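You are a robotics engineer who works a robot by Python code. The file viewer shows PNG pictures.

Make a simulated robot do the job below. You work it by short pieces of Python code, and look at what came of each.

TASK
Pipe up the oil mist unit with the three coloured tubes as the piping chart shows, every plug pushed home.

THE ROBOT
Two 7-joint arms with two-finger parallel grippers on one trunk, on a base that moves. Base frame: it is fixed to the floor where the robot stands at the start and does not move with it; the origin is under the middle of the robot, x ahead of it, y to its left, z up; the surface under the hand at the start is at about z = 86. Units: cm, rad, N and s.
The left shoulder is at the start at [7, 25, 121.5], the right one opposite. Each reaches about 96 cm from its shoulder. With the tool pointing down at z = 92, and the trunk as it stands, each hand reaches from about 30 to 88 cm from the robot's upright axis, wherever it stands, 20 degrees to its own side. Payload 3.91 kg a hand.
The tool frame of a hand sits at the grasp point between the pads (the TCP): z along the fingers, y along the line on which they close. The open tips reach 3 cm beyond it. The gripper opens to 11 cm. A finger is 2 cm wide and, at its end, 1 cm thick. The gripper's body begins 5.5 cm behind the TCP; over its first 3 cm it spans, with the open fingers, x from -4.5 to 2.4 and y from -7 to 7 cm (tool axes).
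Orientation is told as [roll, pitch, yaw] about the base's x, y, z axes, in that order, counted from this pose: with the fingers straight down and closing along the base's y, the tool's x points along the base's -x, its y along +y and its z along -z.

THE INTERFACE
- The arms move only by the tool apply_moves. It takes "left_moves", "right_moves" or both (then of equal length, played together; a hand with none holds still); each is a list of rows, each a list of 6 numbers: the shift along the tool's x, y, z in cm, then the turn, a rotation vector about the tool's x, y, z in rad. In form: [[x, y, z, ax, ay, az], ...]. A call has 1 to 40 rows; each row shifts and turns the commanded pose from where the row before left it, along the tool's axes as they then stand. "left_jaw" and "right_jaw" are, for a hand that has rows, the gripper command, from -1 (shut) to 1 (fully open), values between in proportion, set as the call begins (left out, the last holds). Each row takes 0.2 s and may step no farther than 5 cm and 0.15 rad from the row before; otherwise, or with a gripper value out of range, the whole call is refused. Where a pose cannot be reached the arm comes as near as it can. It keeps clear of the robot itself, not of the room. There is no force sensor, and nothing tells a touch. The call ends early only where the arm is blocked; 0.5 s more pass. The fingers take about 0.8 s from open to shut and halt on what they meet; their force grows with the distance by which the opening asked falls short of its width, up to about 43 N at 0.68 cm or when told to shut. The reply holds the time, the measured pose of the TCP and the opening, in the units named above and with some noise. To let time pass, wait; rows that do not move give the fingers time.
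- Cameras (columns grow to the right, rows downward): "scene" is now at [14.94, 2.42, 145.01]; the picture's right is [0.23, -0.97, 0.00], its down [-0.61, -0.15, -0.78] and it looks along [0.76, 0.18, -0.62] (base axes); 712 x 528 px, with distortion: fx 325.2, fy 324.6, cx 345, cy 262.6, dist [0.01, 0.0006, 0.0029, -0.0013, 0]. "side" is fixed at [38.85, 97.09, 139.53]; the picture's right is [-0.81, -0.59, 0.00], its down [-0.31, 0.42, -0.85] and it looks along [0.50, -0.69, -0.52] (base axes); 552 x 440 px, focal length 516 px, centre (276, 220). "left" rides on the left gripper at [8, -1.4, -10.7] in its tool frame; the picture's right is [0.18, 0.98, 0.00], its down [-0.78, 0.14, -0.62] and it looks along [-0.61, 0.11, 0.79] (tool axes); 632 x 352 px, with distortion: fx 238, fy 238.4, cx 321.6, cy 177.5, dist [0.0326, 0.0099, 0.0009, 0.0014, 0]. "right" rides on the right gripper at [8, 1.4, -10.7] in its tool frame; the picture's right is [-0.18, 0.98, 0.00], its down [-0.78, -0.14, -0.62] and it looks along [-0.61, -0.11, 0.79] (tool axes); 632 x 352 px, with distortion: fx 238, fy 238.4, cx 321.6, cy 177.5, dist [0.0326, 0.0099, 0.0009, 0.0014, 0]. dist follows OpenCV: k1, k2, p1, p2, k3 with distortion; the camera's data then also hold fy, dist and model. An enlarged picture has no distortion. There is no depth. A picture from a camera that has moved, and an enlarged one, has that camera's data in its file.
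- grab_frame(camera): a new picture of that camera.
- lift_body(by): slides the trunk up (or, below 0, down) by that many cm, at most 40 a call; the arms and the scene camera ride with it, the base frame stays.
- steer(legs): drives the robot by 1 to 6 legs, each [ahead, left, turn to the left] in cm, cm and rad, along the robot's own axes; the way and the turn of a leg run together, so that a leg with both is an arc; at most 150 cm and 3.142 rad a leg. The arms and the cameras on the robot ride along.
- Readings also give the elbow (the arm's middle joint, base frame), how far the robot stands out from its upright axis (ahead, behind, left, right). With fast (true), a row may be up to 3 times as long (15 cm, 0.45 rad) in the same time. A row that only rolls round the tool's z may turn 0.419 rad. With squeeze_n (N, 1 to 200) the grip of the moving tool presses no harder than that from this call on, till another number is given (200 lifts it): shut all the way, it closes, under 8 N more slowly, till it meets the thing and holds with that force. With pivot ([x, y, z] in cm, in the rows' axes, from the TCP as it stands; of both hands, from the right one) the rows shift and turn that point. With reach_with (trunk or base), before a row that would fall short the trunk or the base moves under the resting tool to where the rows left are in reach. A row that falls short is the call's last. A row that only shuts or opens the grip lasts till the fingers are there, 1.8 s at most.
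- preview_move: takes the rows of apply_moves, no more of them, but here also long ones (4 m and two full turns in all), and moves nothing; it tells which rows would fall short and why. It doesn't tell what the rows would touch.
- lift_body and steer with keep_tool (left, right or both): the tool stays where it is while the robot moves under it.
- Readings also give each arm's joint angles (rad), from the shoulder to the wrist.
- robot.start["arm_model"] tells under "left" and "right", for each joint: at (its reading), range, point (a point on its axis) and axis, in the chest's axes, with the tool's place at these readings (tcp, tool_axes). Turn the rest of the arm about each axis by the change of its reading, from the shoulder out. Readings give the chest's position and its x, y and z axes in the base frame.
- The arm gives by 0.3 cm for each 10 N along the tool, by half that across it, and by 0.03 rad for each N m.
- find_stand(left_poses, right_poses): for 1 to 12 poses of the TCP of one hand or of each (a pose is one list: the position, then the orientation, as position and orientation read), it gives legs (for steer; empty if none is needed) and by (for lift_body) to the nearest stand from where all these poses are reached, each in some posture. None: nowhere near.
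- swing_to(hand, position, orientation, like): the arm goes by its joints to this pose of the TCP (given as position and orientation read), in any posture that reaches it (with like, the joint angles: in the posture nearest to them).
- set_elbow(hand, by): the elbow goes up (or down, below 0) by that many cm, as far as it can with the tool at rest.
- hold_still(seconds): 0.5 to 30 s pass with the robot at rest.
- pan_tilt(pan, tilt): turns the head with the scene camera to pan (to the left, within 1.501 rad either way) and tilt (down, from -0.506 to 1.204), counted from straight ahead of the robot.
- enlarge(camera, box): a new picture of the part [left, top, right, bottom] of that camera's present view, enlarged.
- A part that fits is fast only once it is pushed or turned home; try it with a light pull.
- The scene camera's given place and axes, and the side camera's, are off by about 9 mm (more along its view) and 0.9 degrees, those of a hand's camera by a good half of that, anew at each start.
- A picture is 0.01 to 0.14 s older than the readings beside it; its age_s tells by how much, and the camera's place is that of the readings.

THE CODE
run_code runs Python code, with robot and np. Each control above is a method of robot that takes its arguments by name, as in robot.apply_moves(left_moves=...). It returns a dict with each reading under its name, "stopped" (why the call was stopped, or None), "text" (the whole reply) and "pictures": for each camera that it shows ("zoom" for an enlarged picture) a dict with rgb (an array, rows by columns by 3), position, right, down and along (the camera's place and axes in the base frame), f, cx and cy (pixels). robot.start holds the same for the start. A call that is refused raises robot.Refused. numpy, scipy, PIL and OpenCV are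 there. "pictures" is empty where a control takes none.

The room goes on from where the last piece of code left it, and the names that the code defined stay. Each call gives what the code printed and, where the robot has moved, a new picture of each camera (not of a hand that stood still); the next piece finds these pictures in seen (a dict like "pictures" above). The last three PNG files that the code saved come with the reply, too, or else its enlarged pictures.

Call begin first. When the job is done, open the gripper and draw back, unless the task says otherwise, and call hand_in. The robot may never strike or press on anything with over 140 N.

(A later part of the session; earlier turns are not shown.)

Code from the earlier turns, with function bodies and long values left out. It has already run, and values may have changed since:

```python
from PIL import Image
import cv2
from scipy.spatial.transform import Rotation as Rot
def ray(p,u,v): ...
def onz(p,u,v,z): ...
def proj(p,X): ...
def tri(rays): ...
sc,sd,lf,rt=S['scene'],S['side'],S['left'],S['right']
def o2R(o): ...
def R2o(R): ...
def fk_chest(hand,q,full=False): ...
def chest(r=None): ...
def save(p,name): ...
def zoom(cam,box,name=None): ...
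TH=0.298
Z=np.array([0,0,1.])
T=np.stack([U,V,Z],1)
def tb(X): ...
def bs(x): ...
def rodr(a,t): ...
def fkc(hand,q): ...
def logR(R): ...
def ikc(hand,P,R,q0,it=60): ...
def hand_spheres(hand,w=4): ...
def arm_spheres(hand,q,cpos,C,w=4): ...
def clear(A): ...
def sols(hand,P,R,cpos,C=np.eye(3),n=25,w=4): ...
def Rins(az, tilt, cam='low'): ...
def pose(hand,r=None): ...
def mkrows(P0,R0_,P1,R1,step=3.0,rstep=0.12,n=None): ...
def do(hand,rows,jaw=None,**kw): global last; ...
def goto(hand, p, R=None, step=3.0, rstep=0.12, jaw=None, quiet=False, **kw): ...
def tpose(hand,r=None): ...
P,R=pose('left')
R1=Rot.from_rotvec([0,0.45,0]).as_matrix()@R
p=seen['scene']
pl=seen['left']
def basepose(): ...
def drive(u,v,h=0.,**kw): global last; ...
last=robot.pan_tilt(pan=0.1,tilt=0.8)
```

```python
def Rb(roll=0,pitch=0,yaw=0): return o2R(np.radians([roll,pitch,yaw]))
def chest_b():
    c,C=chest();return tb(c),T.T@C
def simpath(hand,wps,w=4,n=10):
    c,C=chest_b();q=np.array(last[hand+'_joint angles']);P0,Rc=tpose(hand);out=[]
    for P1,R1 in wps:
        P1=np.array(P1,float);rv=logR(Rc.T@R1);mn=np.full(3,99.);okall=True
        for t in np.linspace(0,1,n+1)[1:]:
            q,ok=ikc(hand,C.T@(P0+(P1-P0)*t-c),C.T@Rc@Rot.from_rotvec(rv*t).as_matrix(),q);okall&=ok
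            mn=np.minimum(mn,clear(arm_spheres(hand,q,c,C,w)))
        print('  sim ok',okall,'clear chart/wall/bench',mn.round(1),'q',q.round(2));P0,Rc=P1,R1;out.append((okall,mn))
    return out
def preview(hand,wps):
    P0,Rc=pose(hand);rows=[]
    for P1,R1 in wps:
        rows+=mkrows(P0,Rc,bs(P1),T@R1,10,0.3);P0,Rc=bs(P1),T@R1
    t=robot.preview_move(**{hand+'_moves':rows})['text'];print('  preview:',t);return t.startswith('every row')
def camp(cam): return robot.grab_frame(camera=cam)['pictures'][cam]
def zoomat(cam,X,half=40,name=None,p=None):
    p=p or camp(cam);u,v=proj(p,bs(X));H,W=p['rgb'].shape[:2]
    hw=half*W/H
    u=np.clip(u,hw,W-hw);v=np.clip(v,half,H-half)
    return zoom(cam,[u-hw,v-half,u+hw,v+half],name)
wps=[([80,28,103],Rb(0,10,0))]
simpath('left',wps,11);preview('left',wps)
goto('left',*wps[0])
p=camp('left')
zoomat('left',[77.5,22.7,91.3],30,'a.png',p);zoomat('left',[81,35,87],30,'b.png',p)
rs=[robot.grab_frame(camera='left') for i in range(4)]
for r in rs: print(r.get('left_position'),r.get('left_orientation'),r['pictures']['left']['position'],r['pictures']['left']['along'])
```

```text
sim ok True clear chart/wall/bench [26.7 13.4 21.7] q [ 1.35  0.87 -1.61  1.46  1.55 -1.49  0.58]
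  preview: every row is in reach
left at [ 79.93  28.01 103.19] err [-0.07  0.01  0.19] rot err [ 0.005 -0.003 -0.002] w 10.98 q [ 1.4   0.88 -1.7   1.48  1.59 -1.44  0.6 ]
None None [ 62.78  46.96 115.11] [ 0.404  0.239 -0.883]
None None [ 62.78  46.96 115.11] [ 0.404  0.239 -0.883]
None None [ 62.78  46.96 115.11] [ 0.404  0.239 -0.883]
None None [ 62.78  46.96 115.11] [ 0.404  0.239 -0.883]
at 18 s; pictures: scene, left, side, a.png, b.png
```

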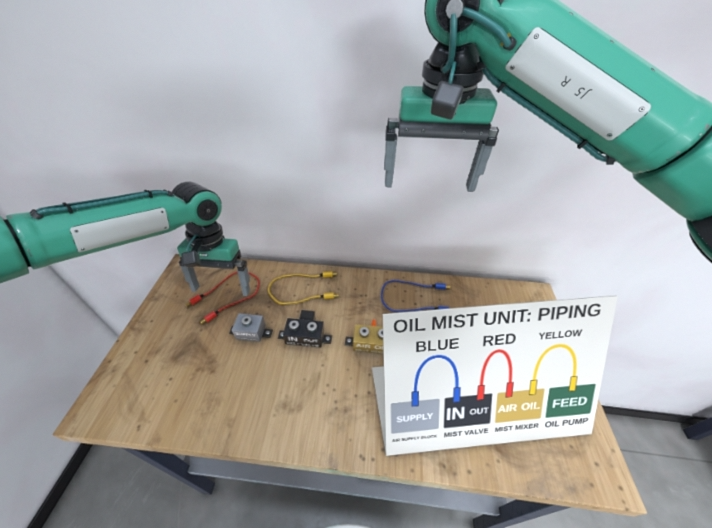

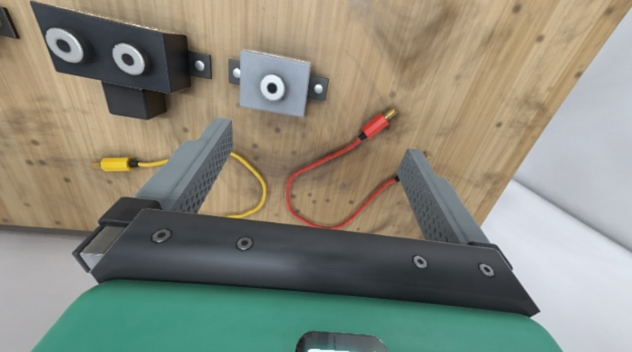

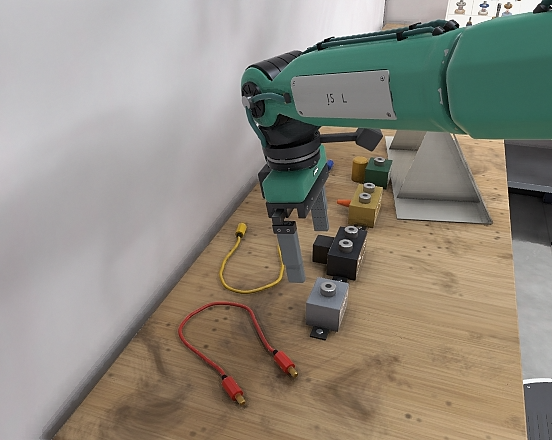

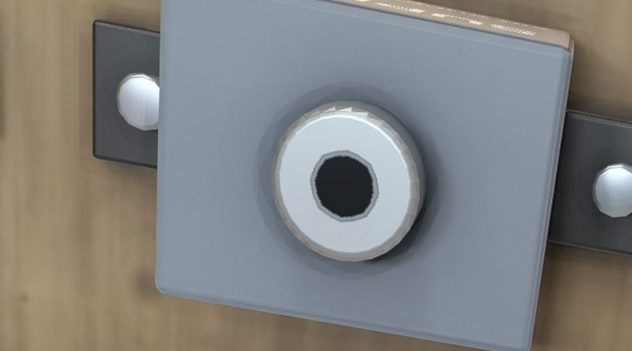

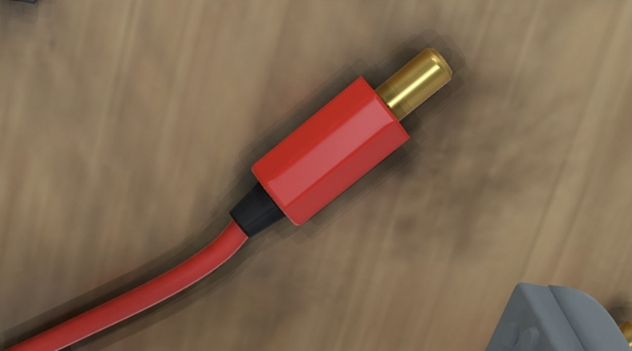

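```python
PORT={'SUPPLY':[77.5,22.7,91.3],'IN':[77.5,10.8,91.3],'OUT':[77.5,6.3,91.3],'AIR':[77.4,-7.1,91.3],'OIL':[77.4,-11.7,91.3],'FEED':[77.3,-22.8,91.3]}
PORT={k:np.array(v,float) for k,v in PORT.items()}
def find_hole(p,X,tol=2.0):
    im=p['rgb'];g=cv2.cvtColor(im,cv2.COLOR_RGB2GRAY).astype(np.float32)
    uv=proj(p,bs(X));d=np.linalg.norm(bs(X)-p['position']);s=p['f']/d
    best=None
    for thr in (70,55,90):
        m=(cv2.GaussianBlur(g,(0,0),1.0)<thr).astype(np.uint8)
        cs,_=cv2.findContours(m,cv2.RETR_LIST,cv2.CHAIN_APPROX_NONE)
        for c in cs:
            if len(c)<15: continue
            (x,y),(a,b),ang=cv2.fitEllipse(c)
            A=cv2.contourArea(c)
            if not(0.75*s<max(a,b)<1.5*s) or abs(A/(np.pi*a*b/4+1e-6)-1)>0.08 or min(a,b)<0.25*max(a,b): continue
            if np.hypot(x-uv[0],y-uv[1])>tol*s: continue
            mk=np.zeros(g.shape,np.uint8);cv2.ellipse(mk,((x,y),(a*1.9,b*1.9),ang),1,-1);cv2.ellipse(mk,((x,y),(a*1.3,b*1.3),ang),0,-1)
            if np.percentile(g[mk>0],10)<90: continue
            if best is None or np.hypot(x-uv[0],y-uv[1])<best[0]: best=(np.hypot(x-uv[0],y-uv[1]),x,y,a,b)
        if best: break
    return None if best is None else np.array(best[1:])
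OBS=[]
def observe(cam,names=None):
    p=camp(cam);H,W=p['rgb'].shape[:2];got=[]
    for n,X in PORT.items():
        if names and n not in names: continue
        if (bs(X)-p['position'])@p['along']<3: continue
        u,v=proj(p,bs(X))
        if not(15<u<W-15 and 12<v<(H-12 if cam in('scene','side') else 250)): continue
        d=np.linalg.norm(bs(X)-p['position'])
        z=zoomat(cam,X,max(H/12,3.2*p['f']/d),None,p);h=find_hole(z,X)
        if h is not None:
            OBS.append(dict(cam=cam,n=n,p={k:v for k,v in z.items() if k!='rgb'},uv=h[:2],ab=h[2:],img=z['rgb'],t=last['t']));got.append(n)
    print('   ',cam,'saw',got)
observe('left')
for wp in [([78,14,104],Rb(0,10,0)),([76,18,104],Rb(0,25,-45)),([80,18,104],Rb(0,0,-90)),([84,14,104],Rb(0,-15,-30)),([78,12,112],Rb(0,15,20))]:
    o=simpath('left',[wp],11)
    if o[0][0] and o[0][1].min()>4 and preview('left',[wp]):
        goto('left',*wp);observe('left')
```

```text
left saw ['SUPPLY', 'IN']
  sim ok True clear chart/wall/bench [19.  13.6 21.9] q [ 1.41  0.69 -1.7   1.59  1.58 -1.45  0.89]
  preview: every row is in reach
left at [ 77.95  14.02 104.06] err [-0.05  0.02  0.06] rot err [-0.003  0.006 -0.003] w 10.98 q [ 1.42  0.7  -1.71  1.61  1.58 -1.44  0.91]
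    left saw ['SUPPLY', 'IN', 'OUT']
  sim ok True clear chart/wall/bench [19.  14.3 21.4] q [ 1.47  0.64 -1.82  1.55  1.56 -1.69  0.14]
  preview: every row is in reach
left at [ 76.1   17.74 104.07] err [ 0.1  -0.26  0.07] rot err [ 0.002 -0.005  0.002] w 10.98 q [ 1.47  0.64 -1.82  1.57  1.56 -1.7   0.15]
    left saw ['SUPPLY', 'IN']
  sim ok True clear chart/wall/bench [19.1 14.8 21.5] q [ 1.44  0.79 -1.73  1.64  1.46 -1.32 -0.7 ]
  preview: every row is in reach
left at [ 80.05  18.22 103.9 ] err [ 0.05  0.22 -0.1 ] rot err [-0.005  0.004  0.003] w 10.98 q [ 1.45  0.79 -1.75  1.66  1.45 -1.32 -0.69]
    left saw ['SUPPLY', 'IN', 'OUT']
  sim ok True clear chart/wall/bench [21.  13.1 22.8] q [ 1.38  0.77 -1.66  1.64  1.31 -1.12  0.41]
  preview: every row is in reach
left at [ 83.92  13.93 103.86] err [-0.08 -0.07 -0.14] rot err [ 0.    -0.004 -0.004] w 10.98 q [ 1.36  0.77 -1.65  1.66  1.29 -1.13  0.43]
    left saw ['OUT']
  sim ok True clear chart/wall/bench [18.3 13.8 23.5] q [ 1.46  0.69 -1.58  1.59  1.73 -1.58  1.24]
  preview: every row is in reach
left at [ 77.84  11.94 111.97] err [-0.16 -0.06 -0.03] rot err [-0.002  0.009 -0.001] w 10.98 q [ 1.47  0.7  -1.58  1.61  1.73 -1.57  1.25]
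    left saw ['SUPPLY', 'IN', 'OUT']
at 28 s; pictures: scene, left, side, 068_zoom.png, 069_zoom.png, 070_zoom.png
```

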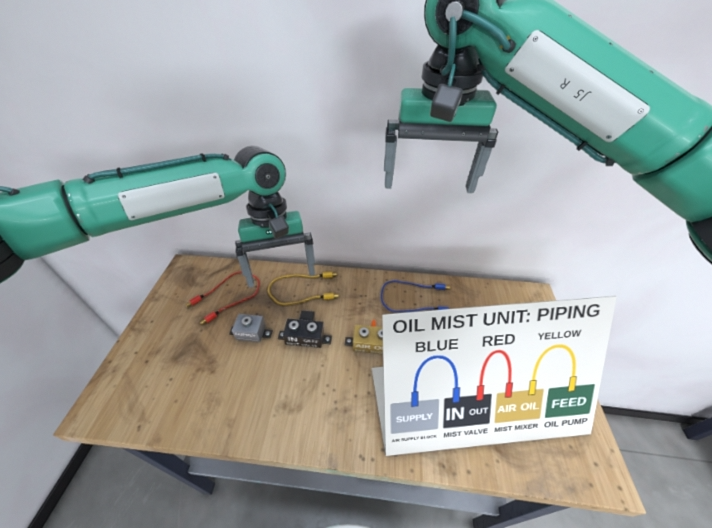

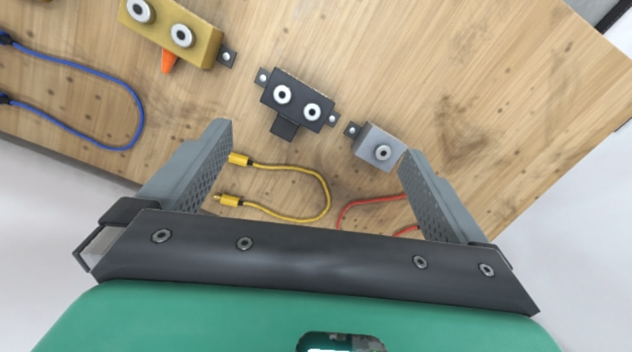

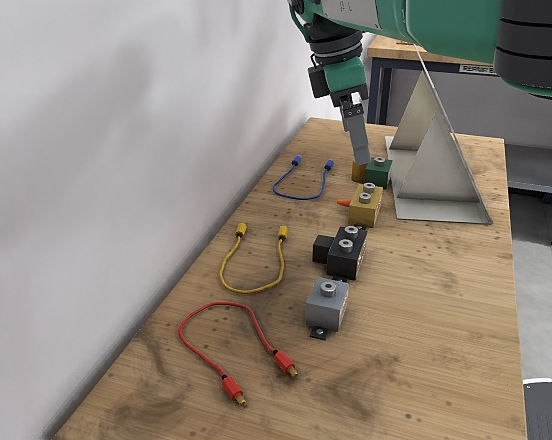

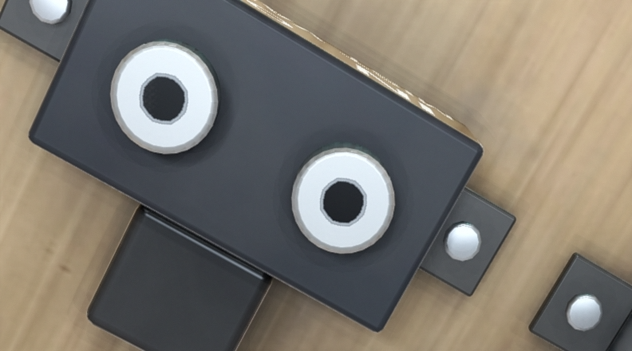

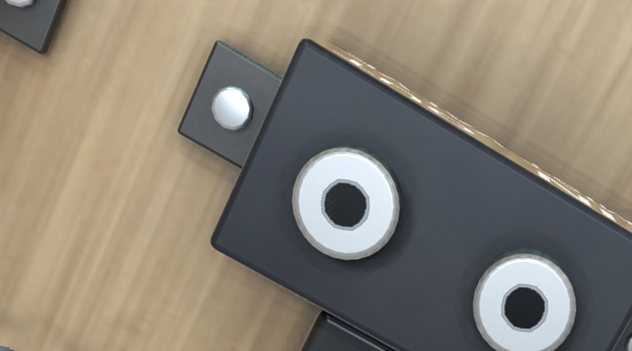

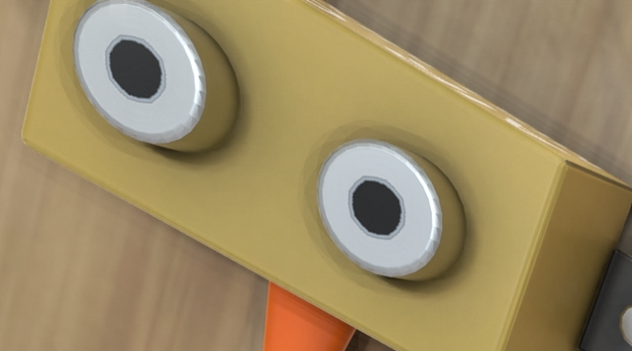

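```python
def find_hole(p,X,tol=2.0):
    im=p['rgb'];g=cv2.cvtColor(im,cv2.COLOR_RGB2GRAY).astype(np.float32)
    uv=proj(p,bs(X));dv=bs(X)-p['position'];s=p['f']/(dv@p['along']);k=np.linalg.norm(dv)/(dv@p['along'])
    best=None
    for thr in (80,60,100):
        m=(cv2.GaussianBlur(g,(0,0),1.0)<thr).astype(np.uint8)
        cs,_=cv2.findContours(m,cv2.RETR_LIST,cv2.CHAIN_APPROX_NONE)
        for c in cs:
            if len(c)<15: continue
            (x,y),(a,b),ang=cv2.fitEllipse(c)
            A=cv2.contourArea(c)
            if not(0.7*s<max(a,b)<1.3*s*k) or abs(A/(np.pi*a*b/4+1e-6)-1)>0.08 or min(a,b)<0.2*max(a,b): continue
            if np.hypot(x-uv[0],y-uv[1])>tol*s: continue
            mk=np.zeros(g.shape,np.uint8);cv2.ellipse(mk,((x,y),(a*1.9,b*1.9),ang),1,-1);cv2.ellipse(mk,((x,y),(a*1.3,b*1.3),ang),0,-1)
            if np.percentile(g[mk>0],10)<90: continue
            if best is None or np.hypot(x-uv[0],y-uv[1])<best[0]: best=(np.hypot(x-uv[0],y-uv[1]),x,y,a,b)
        if best: break
    return None if best is None else np.array(best[1:])
def safe(hand,wp,w=11,mn=3,**kw):
    o=simpath(hand,[wp],w)
    if o[0][0] and o[0][1].min()>mn and preview(hand,[wp]):
        goto(hand,*wp,**kw);return True
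    print('   skipped');return False
# park the right hand farther right
safe('right',([62,-42,135],Rb(0,0,0)))
observe('left')
for wp in [([83,6,106],Rb(0,0,-90)),([86,-4,105],Rb(0,0,-90)),([88,-12,106],Rb(0,5,-90)),([87,-10,108],Rb(0,0,-120)),([84,0,106],Rb(0,-20,-100))]:
    if safe('left',wp): observe('left')
```

```text
sim ok True clear chart/wall/bench [18.7 18.4 43.9] q [ 1.57  1.19 -1.05  2.14 -1.27  2.01 -2.12]
  preview: every row is in reach
right at [ 61.81 -42.14 135.2 ] err [-0.19 -0.14  0.2 ] rot err [ 0.001 -0.002 -0.004] w 11.01 q [ 1.86  1.24 -1.36  2.15 -1.21  1.92 -2.16]
    left saw ['SUPPLY', 'IN', 'OUT', 'AIR']
  sim ok True clear chart/wall/bench [13.8 12.2 25.3] q [ 1.42  0.52 -1.65  1.5   1.45 -1.41 -0.58]
  preview: every row is in reach
left at [ 83.1    6.17 106.  ] err [0.1  0.17 0.  ] rot err [ 0.002 -0.004 -0.003] w 10.98 q [ 1.43  0.53 -1.65  1.52  1.46 -1.42 -0.57]
    left saw ['AIR', 'OIL']
  sim ok True clear chart/wall/bench [11.1  9.3 24.3] q [ 1.41  0.27 -1.64  1.26  1.46 -1.41 -0.57]
  preview: every row is in reach
left at [ 85.94  -4.   105.  ] err [-0.06 -0.    0.  ] rot err [-0.001 -0.     0.005] w 10.98 q [ 1.41  0.28 -1.64  1.28  1.45 -1.42 -0.56]
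    left saw ['AIR', 'OIL', 'FEED']
  sim ok True clear chart/wall/bench [11.1  7.3 24.4] q [ 1.43  0.01 -1.65  0.98  1.45 -1.49 -0.59]
  preview: every row is in reach
left at [ 87.88 -12.05 106.04] err [-0.12 -0.05  0.04] rot err [ 0.003 -0.001  0.001] w 10.98 q [ 1.42  0.02 -1.65  1.    1.44 -1.49 -0.58]
    left saw []
  sim ok True clear chart/wall/bench [10.7  7.5 25.3] q [ 1.43  0.12 -1.62  1.12  1.48 -1.45 -1.09]
  preview: every row is in reach
left at [ 87.18 -10.04 108.01] err [ 0.18 -0.04  0.01] rot err [-0.002 -0.003 -0.003] w 10.98 q [ 1.44  0.13 -1.62  1.14  1.47 -1.46 -1.07]
    left saw ['FEED']
  sim ok True clear chart/wall/bench [10.9  8.5 24.6] q [ 1.29  0.49 -1.47  1.4   1.61 -1.26 -0.9 ]
  preview: every row is in reach
left at [ 83.76  -0.   106.03] err [-0.24 -0.    0.03] rot err [-0.001  0.005 -0.003] w 10.98 q [ 1.29  0.5  -1.47  1.44  1.59 -1.26 -0.87]
    left saw ['AIR', 'OIL', 'FEED']
at 41 s; pictures: scene, right, left, side, 108_zoom.png, 109_zoom.png, 110_zoom.png
```

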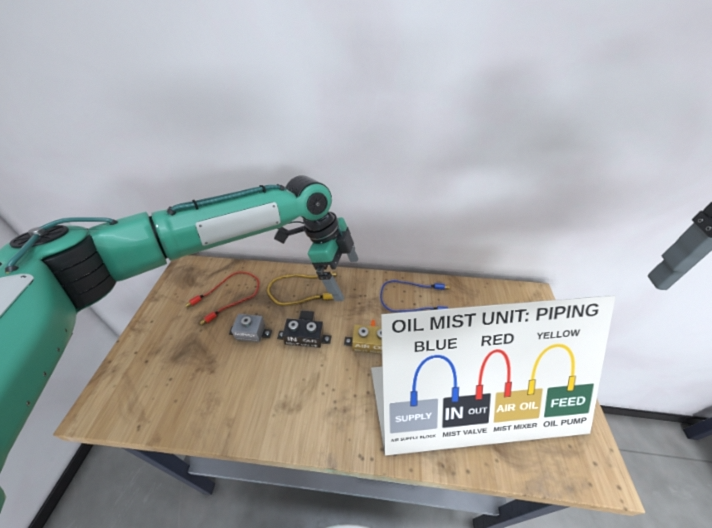

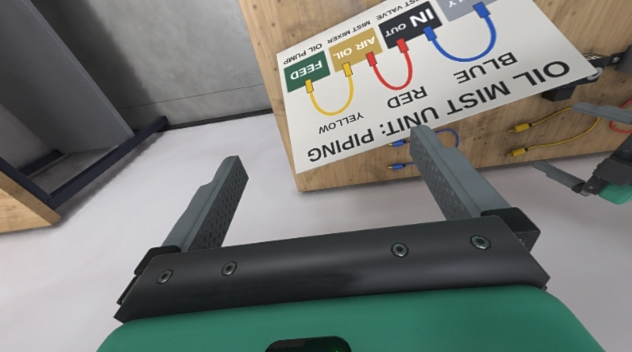

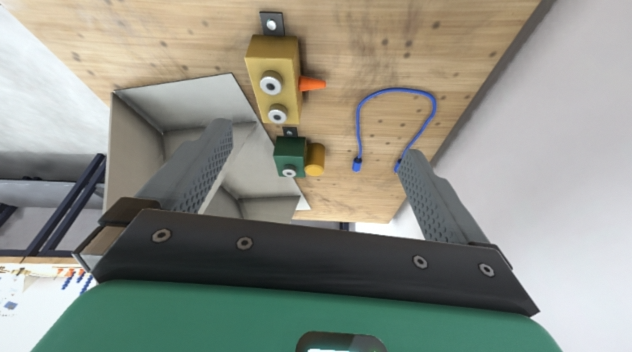

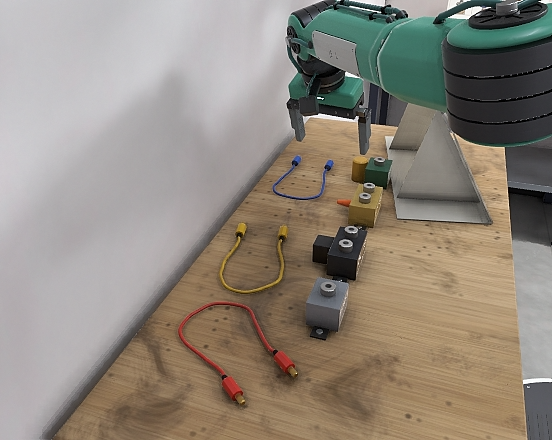

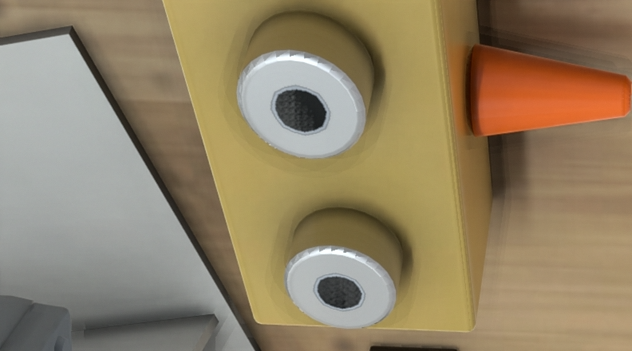

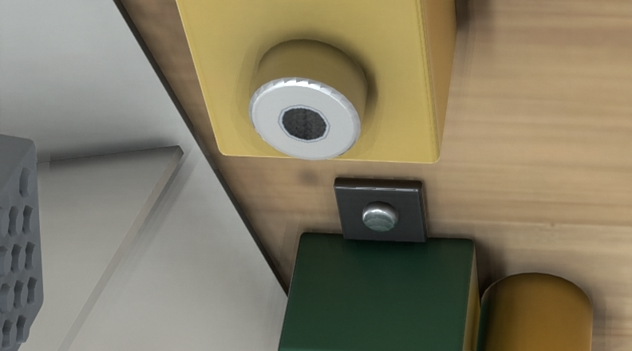

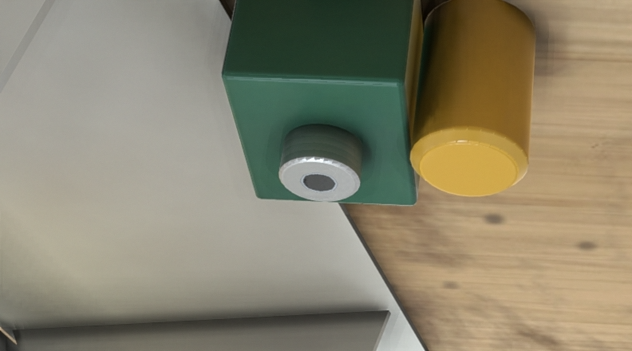

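```python
from scipy.optimize import least_squares
CAL={c:np.zeros(6) for c in ('left','right','scene','side')}
def fix(p,cal):
    if isinstance(cal,str): cal=CAL[cal]
    M=np.stack([p['right'],p['down'],p['along']],1).astype(float)
    u_,_,vt=np.linalg.svd(M);M=u_@vt
    q=dict(p);q['position']=np.array(p['position'])+M@cal[:3]
    M2=M@Rot.from_rotvec(cal[3:]).as_matrix();q['right'],q['down'],q['along']=M2.T
    return q
names=list(PORT)
def bundle(cams,obs,verbose=True):
    x0=np.r_[np.concatenate([PORT[n] for n in names]),np.concatenate([CAL[c] for c in cams])]
    def res(x,raw=False):
        r=[]
        for o in obs:
            X=x[3*names.index(o['n']):][:3];cal=x[18+6*cams.index(o['cam']):][:6] if o['cam'] in cams else CAL[o['cam']]
            p=fix(o['p'],cal);d=(bs(X)-p['position'])@p['along']
            r.append((proj(p,bs(X))-o['uv'])*d/p['f'])
        if raw: return np.array(r)
        pr=[x[18+6*i:24+6*i]/np.array([.5]*3+[.01]*3) for i in range(len(cams))]
        return np.r_[np.ravel(r)/0.06,np.ravel(pr)]
    s=least_squares(res,x0,loss='soft_l1');r=res(s.x,True)
    cov=np.linalg.inv(s.jac.T@s.jac);sd_=np.sqrt(np.diag(cov))
    if verbose:
        for o,e in zip(obs,r): print(o['cam'],o['t'],o['n'],e.round(3))
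    for i,n in enumerate(names): print(n,s.x[3*i:3*i+3].round(2),sd_[3*i:3*i+3].round(2))
    for i,c in enumerate(cams): print(c,s.x[18+6*i:24+6*i].round(4),sd_[18+6*i:24+6*i].round(4))
    print('rms',np.sqrt((r**2).mean()))
    return s.x
x=bundle(['left'],OBS)
```

```text
left 17.5 SUPPLY [-0.005  0.017]
left 17.5 IN [-0.004 -0.01 ]
left 19.1 SUPPLY [-0.009  0.019]
left 19.1 IN [ 0.027 -0.006]
left 19.1 OUT [ 0.067 -0.025]
left 20.9 SUPPLY [-0.005 -0.027]
left 20.9 IN [ 0.008 -0.019]
left 23.0 SUPPLY [-0.064 -0.017]
left 23.0 IN [0.014 0.017]
left 23.0 OUT [ 0.021 -0.025]
left 25.3 OUT [-0.104  0.057]
left 27.6 SUPPLY [-0.042 -0.03 ]
left 27.6 IN [-0.048 -0.052]
left 27.6 OUT [-0.038 -0.058]
left 31.1 SUPPLY [0.005 0.07 ]
left 31.1 IN [0.013 0.052]
left 31.1 OUT [0.035 0.05 ]
left 31.1 AIR [ 0.045 -0.028]
left 35.4 AIR [0.016 0.096]
left 35.4 OIL [-0.008  0.071]
left 36.8 AIR [ 0.012 -0.011]
left 36.8 OIL [-0.007 -0.003]
left 36.8 FEED [0.    0.038]
left 39.6 FEED [-0.056  0.017]
left 41.1 AIR [ 0.004 -0.009]
left 41.1 OIL [ 0.011 -0.063]
left 41.1 FEED [ 0.053 -0.052]
SUPPLY [77.6  23.34 92.02] [0.05 0.04 0.16]
IN [77.66 11.62 91.89] [0.04 0.04 0.15]
OUT [77.68  7.25 91.82] [0.04 0.06 0.17]
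AIR [77.67 -5.3  91.93] [0.06 0.1  0.19]
OIL [77.67 -9.72 91.82] [0.08 0.21 0.29]
FEED [ 77.79 -22.44  91.83] [0.09 0.21 0.22]
left [-0.182 -0.078  0.155 -0.005  0.012 -0.003] [0.125 0.157 0.097 0.005 0.004 0.003]
rms 0.03949302377403512
at 41 s; pictures: none, as the robot has not moved
```

```python
for i,n in enumerate(names): PORT[n]=x[3*i:3*i+3].copy()
CAL['left']=x[18:24].copy()
for i in range(5):
    last=robot.hold_still(seconds=0.5);P,R=tpose('left');c,C=chest_b();p_,R_,_,_=fkc('left',last['left_joint angles'])
    print(P.round(2),last['left_orientation'],(c+C@p_).round(2),c.round(2),last['left_joint angles'])
def Rpick(az,tilt,elev=0):
    # az: where the pin points (bench axes), tilt: of the tool from the perpendicular, hand leaning over the tube, camera on the pin's side
    a=np.array([np.cos(np.radians(az)),np.sin(np.radians(az)),0]);e=np.radians(elev)
    n=Z*np.cos(e)-a*np.sin(e);a=a*np.cos(e)+Z*np.sin(e);t=np.radians(tilt)
    z=a*np.sin(t)-n*np.cos(t);x=a*np.cos(t)+n*np.sin(t)
    return np.stack([x,np.cross(z,x),z],1)
def best(hand,P,R,cpos,n=16,mc=1.0):
    o=sols(hand,P,R,np.array(cpos,float),n=n)
    o.sort(key=lambda s:-min(s[0]*15,s[1][0],s[1][1]))
    return [(round(float(s[0]),2),np.array(s[1]).round(1),s[2].round(2)) for s in o[:1]]
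R=Rpick(-90,35);P=np.array([89.8,-27,87.3])-R[:,2]*2.5
for hand,v0 in [('left',-8),('left',-18),('left',-28),('right',-8),('right',5)]:
    for zc in (128,136,144):
        print(hand,v0,zc,best(hand,P,R,[20,v0,zc]))
```

```text
[ 83.75   0.04 106.05] [0.007, -0.35, -1.446] [ 83.52  -0.03 106.2 ] [ 19.75  -8.02 136.89] [1.29, 0.503, -1.473, 1.435, 1.593, -1.26, -0.871]
[ 83.76   0.03 106.06] [0.007, -0.35, -1.446] [ 83.53  -0.04 106.2 ] [ 19.76  -8.03 136.89] [1.29, 0.503, -1.473, 1.435, 1.593, -1.26, -0.871]
[ 83.76   0.03 106.05] [0.007, -0.35, -1.446] [ 83.53  -0.05 106.2 ] [ 19.76  -8.04 136.89] [1.29, 0.503, -1.473, 1.435, 1.593, -1.26, -0.871]
[ 83.76   0.03 106.05] [0.007, -0.35, -1.446] [ 83.53  -0.05 106.2 ] [ 19.76  -8.04 136.89] [1.29, 0.503, -1.473, 1.435, 1.593, -1.26, -0.871]
[ 83.76   0.03 106.05] [0.007, -0.35, -1.446] [ 83.53  -0.05 106.2 ] [ 19.76  -8.04 136.89] [1.29, 0.503, -1.473, 1.435, 1.593, -1.26, -0.871]
left -8 128 [(0.27, array([5.6, 5.6, 5.7]), array([ 1.23, -0.13, -1.61,  0.64, -1.25,  0.91, -1.01]))]
left -8 136 []
left -8 144 []
left -18 128 [(0.52, array([5.9, 5.6, 5.7]), array([ 1.1 ,  0.12, -1.32,  0.92, -1.55,  1.04, -0.96]))]
left -18 136 [(0.38, array([4.3, 5.6, 5.7]), array([ 1.31, -0.03, -2.19,  0.7 , -0.51,  0.7 , -1.37]))]
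left -18 144 []
left -28 128 [(0.43, array([4.8, 5.6, 5.7]), array([ 1.46,  0.28, -2.08,  1.07,  2.43, -0.72,  1.89]))]
left -28 136 [(0.25, array([4.6, 5.6, 5.7]), array([ 1.39,  0.15, -2.32,  0.87, -0.32,  0.67, -1.55]))]
left -28 144 [(0.05, array([2.3, 5.6, 5.7]), array([ 1.22, -0.31,  2.52,  0.54, -1.67, -0.98,  1.04]))]
right -8 128 [(0.37, array([-3.6,  5.6,  5.7]), array([ 1.36,  0.18, -1.88,  0.98,  1.19, -1.64, -0.68]))]
right -8 136 [(0.41, array([-3.4,  5.6,  5.7]), array([ 1.15,  0.11, -1.68,  0.77,  0.94, -1.6 , -0.76]))]
right -8 144 [(0.01, array([0.1, 5.6, 5.7]), array([ 1.15, -0.33,  2.56,  0.32, -0.15,  1.12,  2.13]))]
right 5 128 [(0.0, array([2.6, 5.6, 5.7]), array([ 1.66,  0.22, -2.56,  1.11,  1.69, -1.21, -0.71]))]
right 5 136 [(0.06, array([2.9, 5.6, 5.7]), array([ 1.46,  0.19, -2.51,  0.92,  1.62, -1.18, -0.72]))]
right 5 144 [(0.12, array([3. , 5.6, 5.7]), array([ 1.24, -0.27,  2.45,  0.62,  0.02,  0.85,  1.97]))]
at 44 s; pictures: scene, side
```

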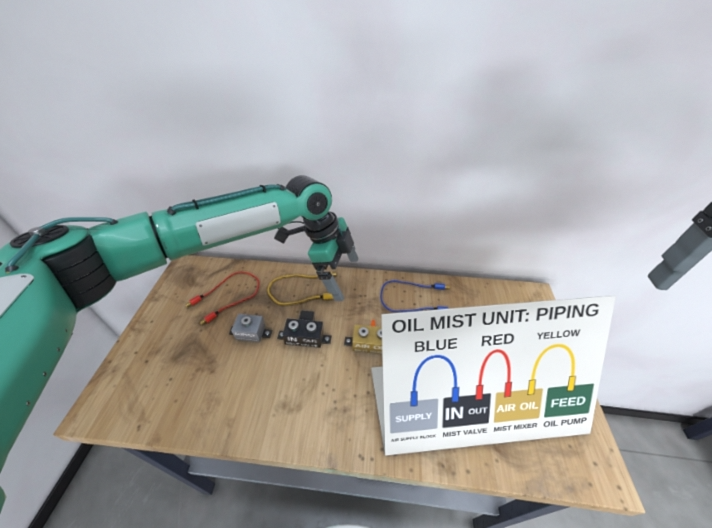

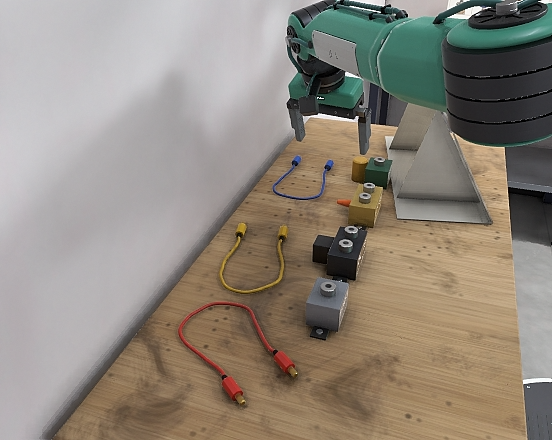

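```python
def status(hand,w=4):
    c,C=chest_b();q=np.array(last[hand+'_joint angles'])
    print(hand,'clear chart/wall/bench',np.round(clear(arm_spheres(hand,q,c,C,w)),1),'elbow',tb(last[hand+'_elbow']).round(1),'chest',c.round(1),'q',q.round(2))
safe('left',([80,18,122],Rb(0,0,-20)))
safe('left',([80,18,124],Rb(0,0,60)),jaw=-0.1)
drive(20,-18)
last=robot.lift_body(by=-7)
status('left');status('right',11)
R=Rpick(-90,35)
wp=(np.array([88,-12,112]),R)
simpath('left',[wp,(np.array([89.8,-25.5,100]),R),(np.array([89.8,-25.5,89.5]),R)],5)
```

```text
sim ok True clear chart/wall/bench [13.2 11.7 26.2] q [ 1.58  0.82 -1.49  1.7   1.59 -1.66  0.52]
  preview: every row is in reach
left at [ 80.06  18.09 121.9 ] err [ 0.06  0.09 -0.1 ] rot err [ 0.003 -0.004  0.008] w 10.98 q [ 1.59  0.82 -1.48  1.7   1.6  -1.67  0.52]
  sim ok True clear chart/wall/bench [24.  14.7 41.4] q [ 1.62  0.82 -1.49  1.69  1.62 -1.69  1.92]
  preview: every row is in reach
left at [ 80.    18.03 124.12] err [-0.    0.03  0.12] rot err [-0.004  0.002 -0.008] w 4.96 q [ 1.63  0.82 -1.48  1.7   1.62 -1.69  1.94]
base [ 19.96  -17.575   0.   ] None
left clear chart/wall/bench [18.2 14.4 36.7] elbow [ 55.7  35.8 131.9] chest [ 20.5 -17.6 129.7] q [ 1.64  0.82 -1.49  1.7   1.62 -1.69  1.93]
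right clear chart/wall/bench [18.3 34.1 36.7] elbow [ 41.5 -79.6 134.8] chest [ 20.5 -17.6 129.7] q [ 1.89  1.24 -1.4   2.15 -1.21  1.9  -2.16]
  sim ok True clear chart/wall/bench [13.7  7.4 28.3] q [ 1.4   0.51 -1.35  1.39  1.81 -1.22  2.37]
  sim ok True clear chart/wall/bench [ 7.7  5.6 16.3] q [ 1.28  0.18 -1.43  1.08  1.71 -1.05  2.32]
  sim ok True clear chart/wall/bench [5.8 5.6 5.8] q [ 1.14  0.11 -1.45  0.9   1.7  -0.96  2.16]
at 53 s; pictures: scene, right, left, side
```

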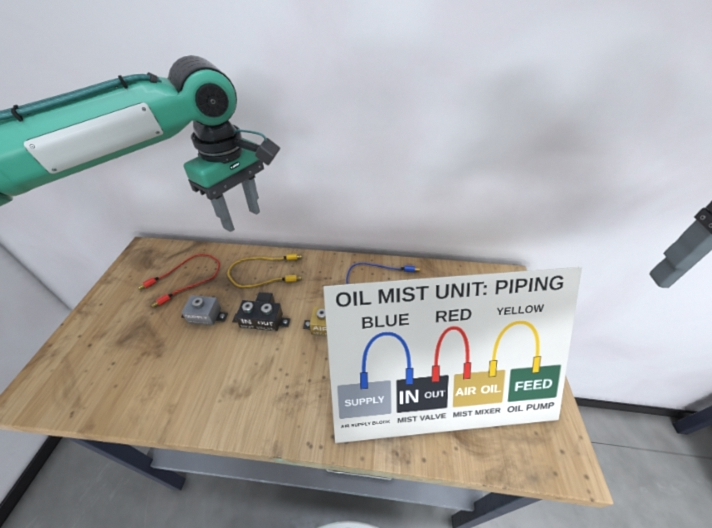

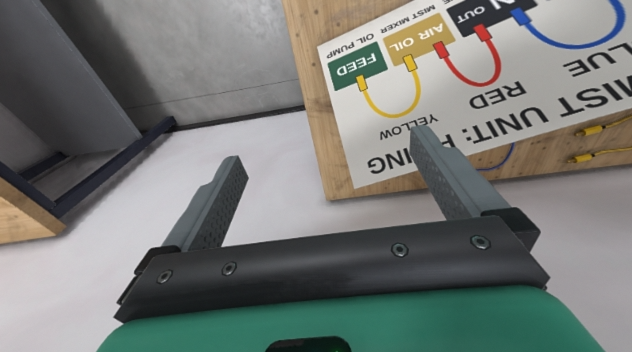

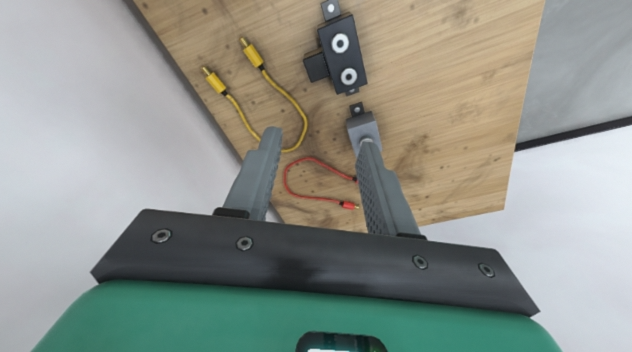

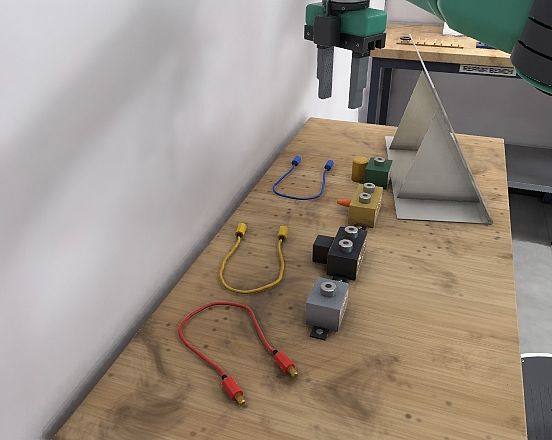

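```python
R=Rpick(-90,35)
safe('left',(np.array([88,-8,108]),R),5);status('left');observe('left');A1=camp('left');A1z=zoomat('left',[90,-26,87],50,None,A1)
safe('left',(np.array([89,-18,101]),R),5);status('left');observe('left');A2=camp('left');A2z=zoomat('left',[90,-26,87],50,'a.png',A2)
safe('left',(np.array([89.5,-26,98]),R),5);status('left');observe('left');A3=camp('left');A3z=zoomat('left',[90,-26,87],50,'b.png',A3)
```

```text
sim ok True clear chart/wall/bench [13.7  7.4 24.3] q [ 1.34  0.58 -1.36  1.39  1.82 -1.19  2.28]
  preview: every row is in reach
left at [ 88.24  -8.08 108.03] err [ 0.24 -0.08  0.03] rot err [ 0.002 -0.007 -0.003] w 4.96 q [ 1.34  0.58 -1.35  1.41  1.81 -1.2   2.3 ]
left clear chart/wall/bench [13.3  7.7 24.5] elbow [ 60.6  28.2 122.1] chest [ 20.6 -17.7 129.2] q [ 1.34  0.58 -1.35  1.41  1.81 -1.2   2.3 ]
    left saw ['OIL', 'FEED']
  sim ok True clear chart/wall/bench [11.7  6.4 17.3] q [ 1.28  0.36 -1.41  1.24  1.73 -1.09  2.31]
  preview: every row is in reach
left at [ 88.68 -17.94 100.88] err [-0.32  0.06 -0.12] rot err [-0.002  0.     0.   ] w 4.96 q [ 1.27  0.37 -1.41  1.27  1.71 -1.08  2.34]
left clear chart/wall/bench [11.4  6.9 17.5] elbow [ 63.   20.5 118.7] chest [ 20.7 -17.8 129.4] q [ 1.27  0.37 -1.41  1.27  1.71 -1.08  2.34]
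    left saw ['FEED']
  sim ok True clear chart/wall/bench [ 6.9  5.9 14.3] q [ 1.25  0.17 -1.43  1.08  1.69 -1.04  2.32]
  preview: every row is in reach
left at [ 89.5  -26.17  97.98] err [ 0.   -0.17 -0.02] rot err [-0.002  0.     0.   ] w 4.96 q [ 1.25  0.18 -1.44  1.09  1.68 -1.03  2.34]
left clear chart/wall/bench [ 6.7  6.2 14.5] elbow [ 64.5  12.6 117.3] chest [ 20.6 -17.8 129.4] q [ 1.25  0.18 -1.44  1.09  1.68 -1.03  2.34]
    left saw ['FEED']
at 57 s; pictures: scene, left, side, a.png, b.png
```

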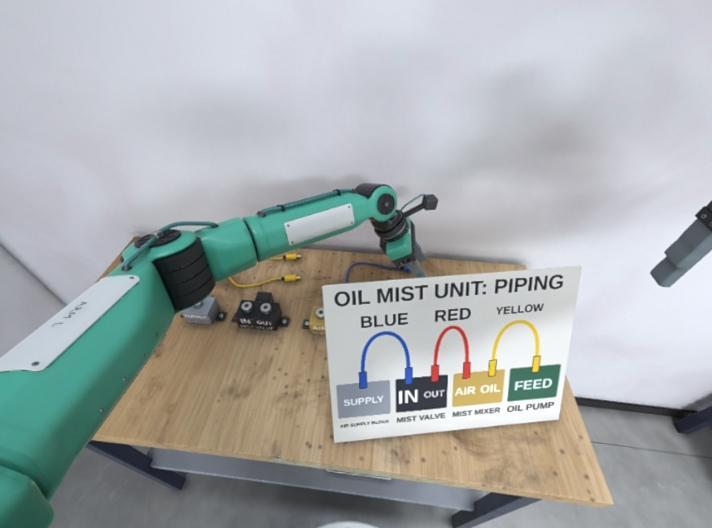

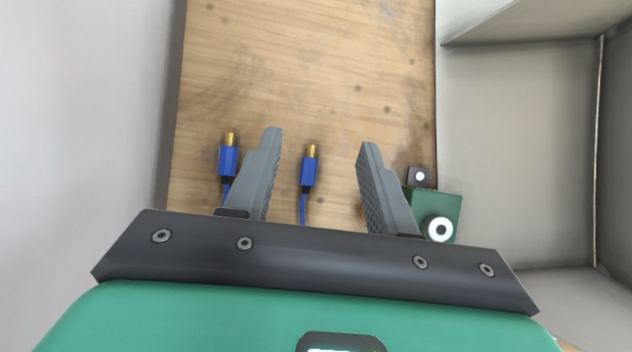

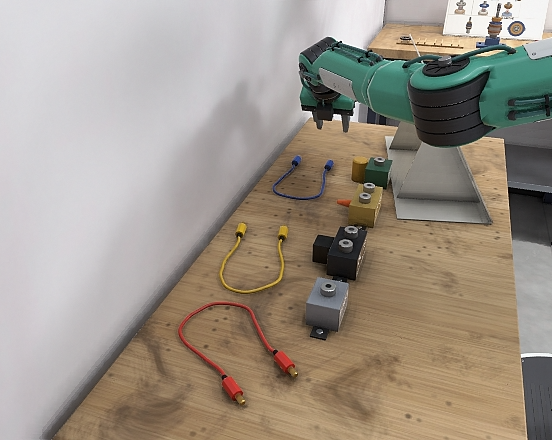

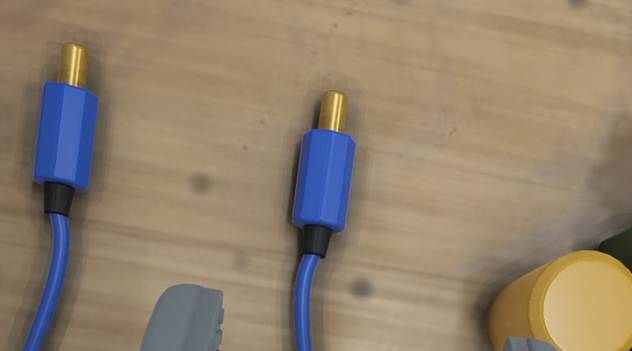

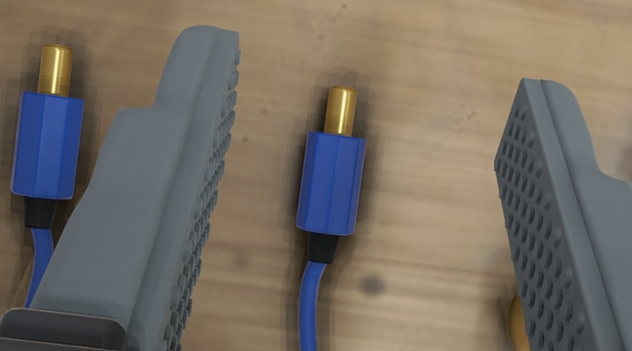

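```python
x=bundle(['left'],OBS)
for i,n in enumerate(names): PORT[n]=x[3*i:3*i+3].copy()
CAL['left']=x[18:24].copy()
def warp(p,O,e1,e2,s1,s2,res):
    # picture of the plane O+a*e1+b*e2 (bench axes); columns along e1, rows along e2
    a=np.arange(s1[0],s1[1],1/res);b=np.arange(s2[0],s2[1],1/res);A,B=np.meshgrid(a,b)
    X=np.array(O)+A[...,None]*np.array(e1)+B[...,None]*np.array(e2)
    Xc=(X.reshape(-1,3)@T.T-p['position']);c=np.stack([Xc@p['right'],Xc@p['down'],Xc@p['along']],1)
    xx=c[:,0]/c[:,2];yy=c[:,1]/c[:,2]
    if p.get('dist') is not None:
        k1,k2,p1,p2,k3=p['dist'];r2=xx*xx+yy*yy;f=1+k1*r2+k2*r2*r2+k3*r2**3
        xx,yy=xx*f+2*p1*xx*yy+p2*(r2+2*xx*xx),yy*f+p1*(r2+2*yy*yy)+2*p2*xx*yy
    mx=(xx*p['f']+p['cx']).reshape(A.shape).astype(np.float32);my=(yy*p.get('fy',p['f'])+p['cy']).reshape(A.shape).astype(np.float32)
    return cv2.remap(p['rgb'],mx,my,cv2.INTER_CUBIC)
def hp(im):
    g=cv2.cvtColor(im,cv2.COLOR_RGB2GRAY).astype(np.float32);return cv2.GaussianBlur(g,(0,0),1)-cv2.GaussianBlur(g,(0,0),6)
for pa,pb in [(A1,A3),(A2,A3),(A1,A2)]:
    out=[]
    for z in np.arange(85,88,0.05):
        a=hp(warp(fix(pa,'left'),[88,-38,z],[0,-1,0],[-1,0,0],(-5,4),(-6,4),12));b=hp(warp(fix(pb,'left'),[88,-38,z],[0,-1,0],[-1,0,0],(-5,4),(-6,4),12))
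        out.append(((a*b).sum()/np.sqrt((a*a).sum()*(b*b).sum()),z))
    print(max(out))
def T2(obs):
    X,e=tri([ray(fix(p,c),*uv) for p,c,uv in obs]);return tb(X).round(2),e
print('knot',T2([(A2z,'left',(361,288)),(A3z,'left',(372,285))]))
print('b2 tip',T2([(A2z,'left',(335,93)),(A3z,'left',(343.5,88))]),'rear',T2([(A2z,'left',(314,255)),(A3z,'left',(321,262))]))
print('b1 tip',T2([(A2z,'left',(75,45)),(A3z,'left',(57.5,46))]),'rear',T2([(A2z,'left',(57,213)),(A3z,'left',(38,227))]))
print('wall',tb(onz(fix(A3,'left'),186,5,86.3)),tb(onz(fix(A3,'left'),168,200,86.3)))
```

```text
left 17.5 SUPPLY [-0.015  0.025]
left 17.5 IN [-0.009 -0.001]
left 19.1 SUPPLY [-0.015  0.006]
left 19.1 IN [ 0.021 -0.018]
left 19.1 OUT [ 0.063 -0.03 ]
left 20.9 SUPPLY [ 0.009 -0.02 ]
left 20.9 IN [ 0.019 -0.015]
left 23.0 SUPPLY [-0.043 -0.018]
left 23.0 IN [0.033 0.022]
left 23.0 OUT [ 0.047 -0.019]
left 25.3 OUT [-0.119  0.061]
left 27.6 SUPPLY [-0.033 -0.045]
left 27.6 IN [-0.036 -0.069]
left 27.6 OUT [-0.028 -0.07 ]
left 31.1 SUPPLY [0.014 0.055]
left 31.1 IN [0.025 0.035]
left 31.1 OUT [0.045 0.038]
left 31.1 AIR [ 0.06  -0.033]
left 35.4 AIR [0.031 0.101]
left 35.4 OIL [0.003 0.066]
left 36.8 AIR [ 0.006 -0.009]
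left 36.8 OIL [-0.014 -0.   ]
left 36.8 FEED [-0.032  0.042]
left 39.6 FEED [-0.059  0.057]
left 41.1 AIR [ 0.002 -0.006]
left 41.1 OIL [ 0.009 -0.069]
left 41.1 FEED [ 0.03  -0.061]
left 54.9 OIL [ 0.002 -0.   ]
left 54.9 FEED [-0.036  0.018]
left 56.3 FEED [ 0.041 -0.059]
left 57.4 FEED [-0.184  0.036]
SUPPLY [77.62 23.32 92.  ] [0.04 0.04 0.15]
IN [77.67 11.6  91.9 ] [0.04 0.04 0.14]
OUT [77.69  7.24 91.83] [0.05 0.06 0.15]
AIR [77.66 -5.3  91.94] [0.05 0.09 0.18]
OIL [77.64 -9.75 91.79] [0.05 0.08 0.17]
FEED [ 77.7  -22.52  91.78] [0.05 0.08 0.13]
left [-0.145 -0.055  0.17  -0.005  0.01  -0.002] [0.104 0.125 0.09  0.004 0.003 0.003]
rms 0.0470275131289119
code17:22: RuntimeWarning: invalid value encountered in scalar divide
  out.append(((a*b).sum()/np.sqrt((a*a).sum()*(b*b).sum()),z))
(np.float32(-0.0076318434), np.float64(85.14999999999999))
(np.float32(0.061126243), np.float64(85.29999999999998))
(np.float32(0.0014045188), np.float64(85.0))
knot (array([ 87.76, -22.82,  85.73]), [0.1, 0.1])
b2 tip (array([ 89.57, -28.56,  86.66]), [0.1, 0.1]) rear (array([ 89.48, -23.44,  86.71]), [0.1, 0.1])
b1 tip (array([ 97.66, -28.47,  86.53]), [0.07, 0.07]) rear (array([ 97.52, -23.34,  86.62]), [0.07, 0.07])
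wall [102.801 -39.278  86.3  ] [102.558 -20.998  86.3  ]
at 57 s; pictures: none, as the robot has not moved
```

```python
for pa,pb in [(A2z,A3z),(A1z,A2z)]:
    out=[]
    for z in np.arange(85,88,0.05):
        a=hp(warp(fix(pa,'left'),[87,-27,z],[0,-1,0],[-1,0,0],(-5,4),(-1.2,1.5),20));b=hp(warp(fix(pb,'left'),[87,-27,z],[0,-1,0],[-1,0,0],(-5,4),(-1.2,1.5),20))
        out.append((float((a*b).sum()/np.sqrt((a*a).sum()*(b*b).sum()+1e-9)),round(z,2)))
    print(max(out))
def draw(p,segs,name,col=(0,255,0),up=1.5):
    im=cv2.resize(p['rgb'],None,fx=up,fy=up,interpolation=cv2.INTER_CUBIC)
    for s in segs:
        uv=(np.atleast_2d(proj(p,np.array(s)@T.T))+0.5)*up-0.5
        if len(uv)==1: cv2.drawMarker(im,tuple(int(round(k)) for k in uv[0]),col,cv2.MARKER_CROSS,12,1)
        else: cv2.polylines(im,[np.round(uv*16).astype(np.int32)],False,col,1,cv2.LINE_AA,4)
    Image.fromarray(im).save(name)
def finger_segs(hand):
    P,R=tpose(hand);w=last[hand+'_width'];out=[]
    for g in (-1,1):
        out.append([P+R@np.array(k) for k in [(1,g*w/2,-3),(1,g*w/2,3),(-1,g*w/2,3),(-1,g*w/2,-3)]])
        out.append([P+R@np.array(k) for k in [(1,g*w/2,3),(1,g*(w/2+1),3),(1,g*(w/2+1),0)]])
    return out
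draw(fix(A3z,'left'),finger_segs('left'),'a.png')
z=zoomat('side',tpose('left')[0],40,'b.png')
```

```text
(0.7551315426826477, np.float64(85.65))
(0.9657993316650391, np.float64(86.45))
at 57 s; pictures: a.png, b.png
```

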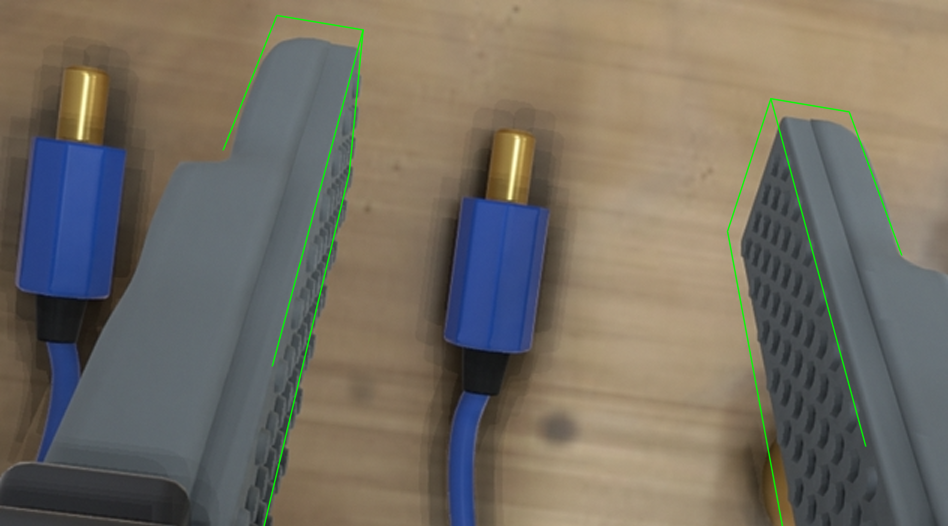

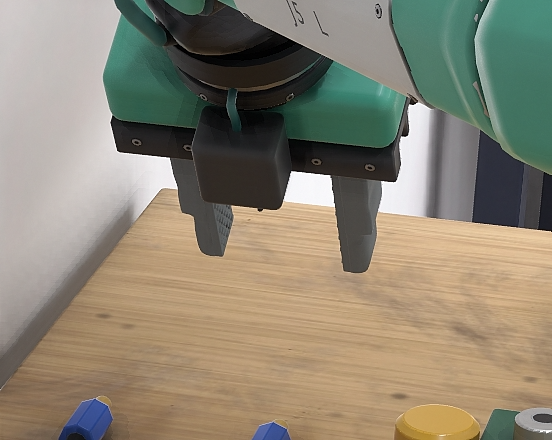

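```python
PL=dict(pin=1.5,body=3.0,boot=0.9,rb=0.85,rp=0.4)
def plug_segs(Sh,a,n):
    # Sh: centre of the shoulder, a: toward the pin's tip, n: normal of a flat
    a=np.array(a,float);a/=np.linalg.norm(a);n=np.array(n,float);n=n-a*(n@a);n/=np.linalg.norm(n);m=np.cross(a,n);Sh=np.array(Sh,float)
    def ring(s,r,k,off=0): return [Sh+a*s+r*(n*np.cos(t)+m*np.sin(t)) for t in np.linspace(0,2*np.pi,k+1)+off]
    ro=PL['rb']/np.cos(np.pi/8);r0=ring(0,ro,8,np.pi/8);r1=ring(-PL['body'],ro,8,np.pi/8)
    return [r0,r1,ring(PL['pin'],PL['rp'],16),ring(0,PL['rp'],16),ring(-PL['body']-PL['boot'],0.38,16)]+[[r0[i],r1[i]] for i in range(8)]
for pz in (A2z,A3z):
    q=fix(pz,'left')
print([tb(onz(fix(A3z,'left'),*uv,86.7)).round(2) for uv in [(343.5,87),(337,135),(308,135),(366,139),(325,232),(298,229),(354,234),(321,262)]])
R=Rpick(-90.8,35)
safe('left',(np.array([89.55,-24.3,93]),R),5);status('left')
A4=camp('left');A4z=zoomat('left',[89.55,-26,86.7],45,None,A4)
draw(fix(A4z,'left'),plug_segs([89.55,-27.1,86.7],[0.015,-1,0],Z),'a.png');save(A4z,'b.png')
```

```text
[array([ 89.48, -28.6 ,  86.7 ]), array([ 89.46, -27.2 ,  86.7 ]), array([ 90.29, -27.07,  86.7 ]), array([ 88.6 , -27.21,  86.7 ]), array([ 89.39, -24.34,  86.7 ]), array([ 90.19, -24.32,  86.7 ]), array([ 88.54, -24.4 ,  86.7 ]), array([ 89.38, -23.45,  86.7 ])]
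  sim ok True clear chart/wall/bench [6.7 5.8 9.3] q [ 1.18  0.17 -1.44  1.02  1.69 -1.    2.22]
  preview: every row is in reach
left at [ 89.68 -24.26  93.18] err [0.13 0.04 0.18] rot err [ 0.003  0.005 -0.001] w 4.96 q [ 1.18  0.18 -1.44  1.03  1.7  -0.99  2.22]
left clear chart/wall/bench [7.  5.9 9.6] elbow [ 63.6  13.1 115.2] chest [ 20.6 -17.7 129.8] q [ 1.18  0.18 -1.44  1.03  1.7  -0.99  2.22]
at 58 s; pictures: scene, left, side, a.png, b.png
```

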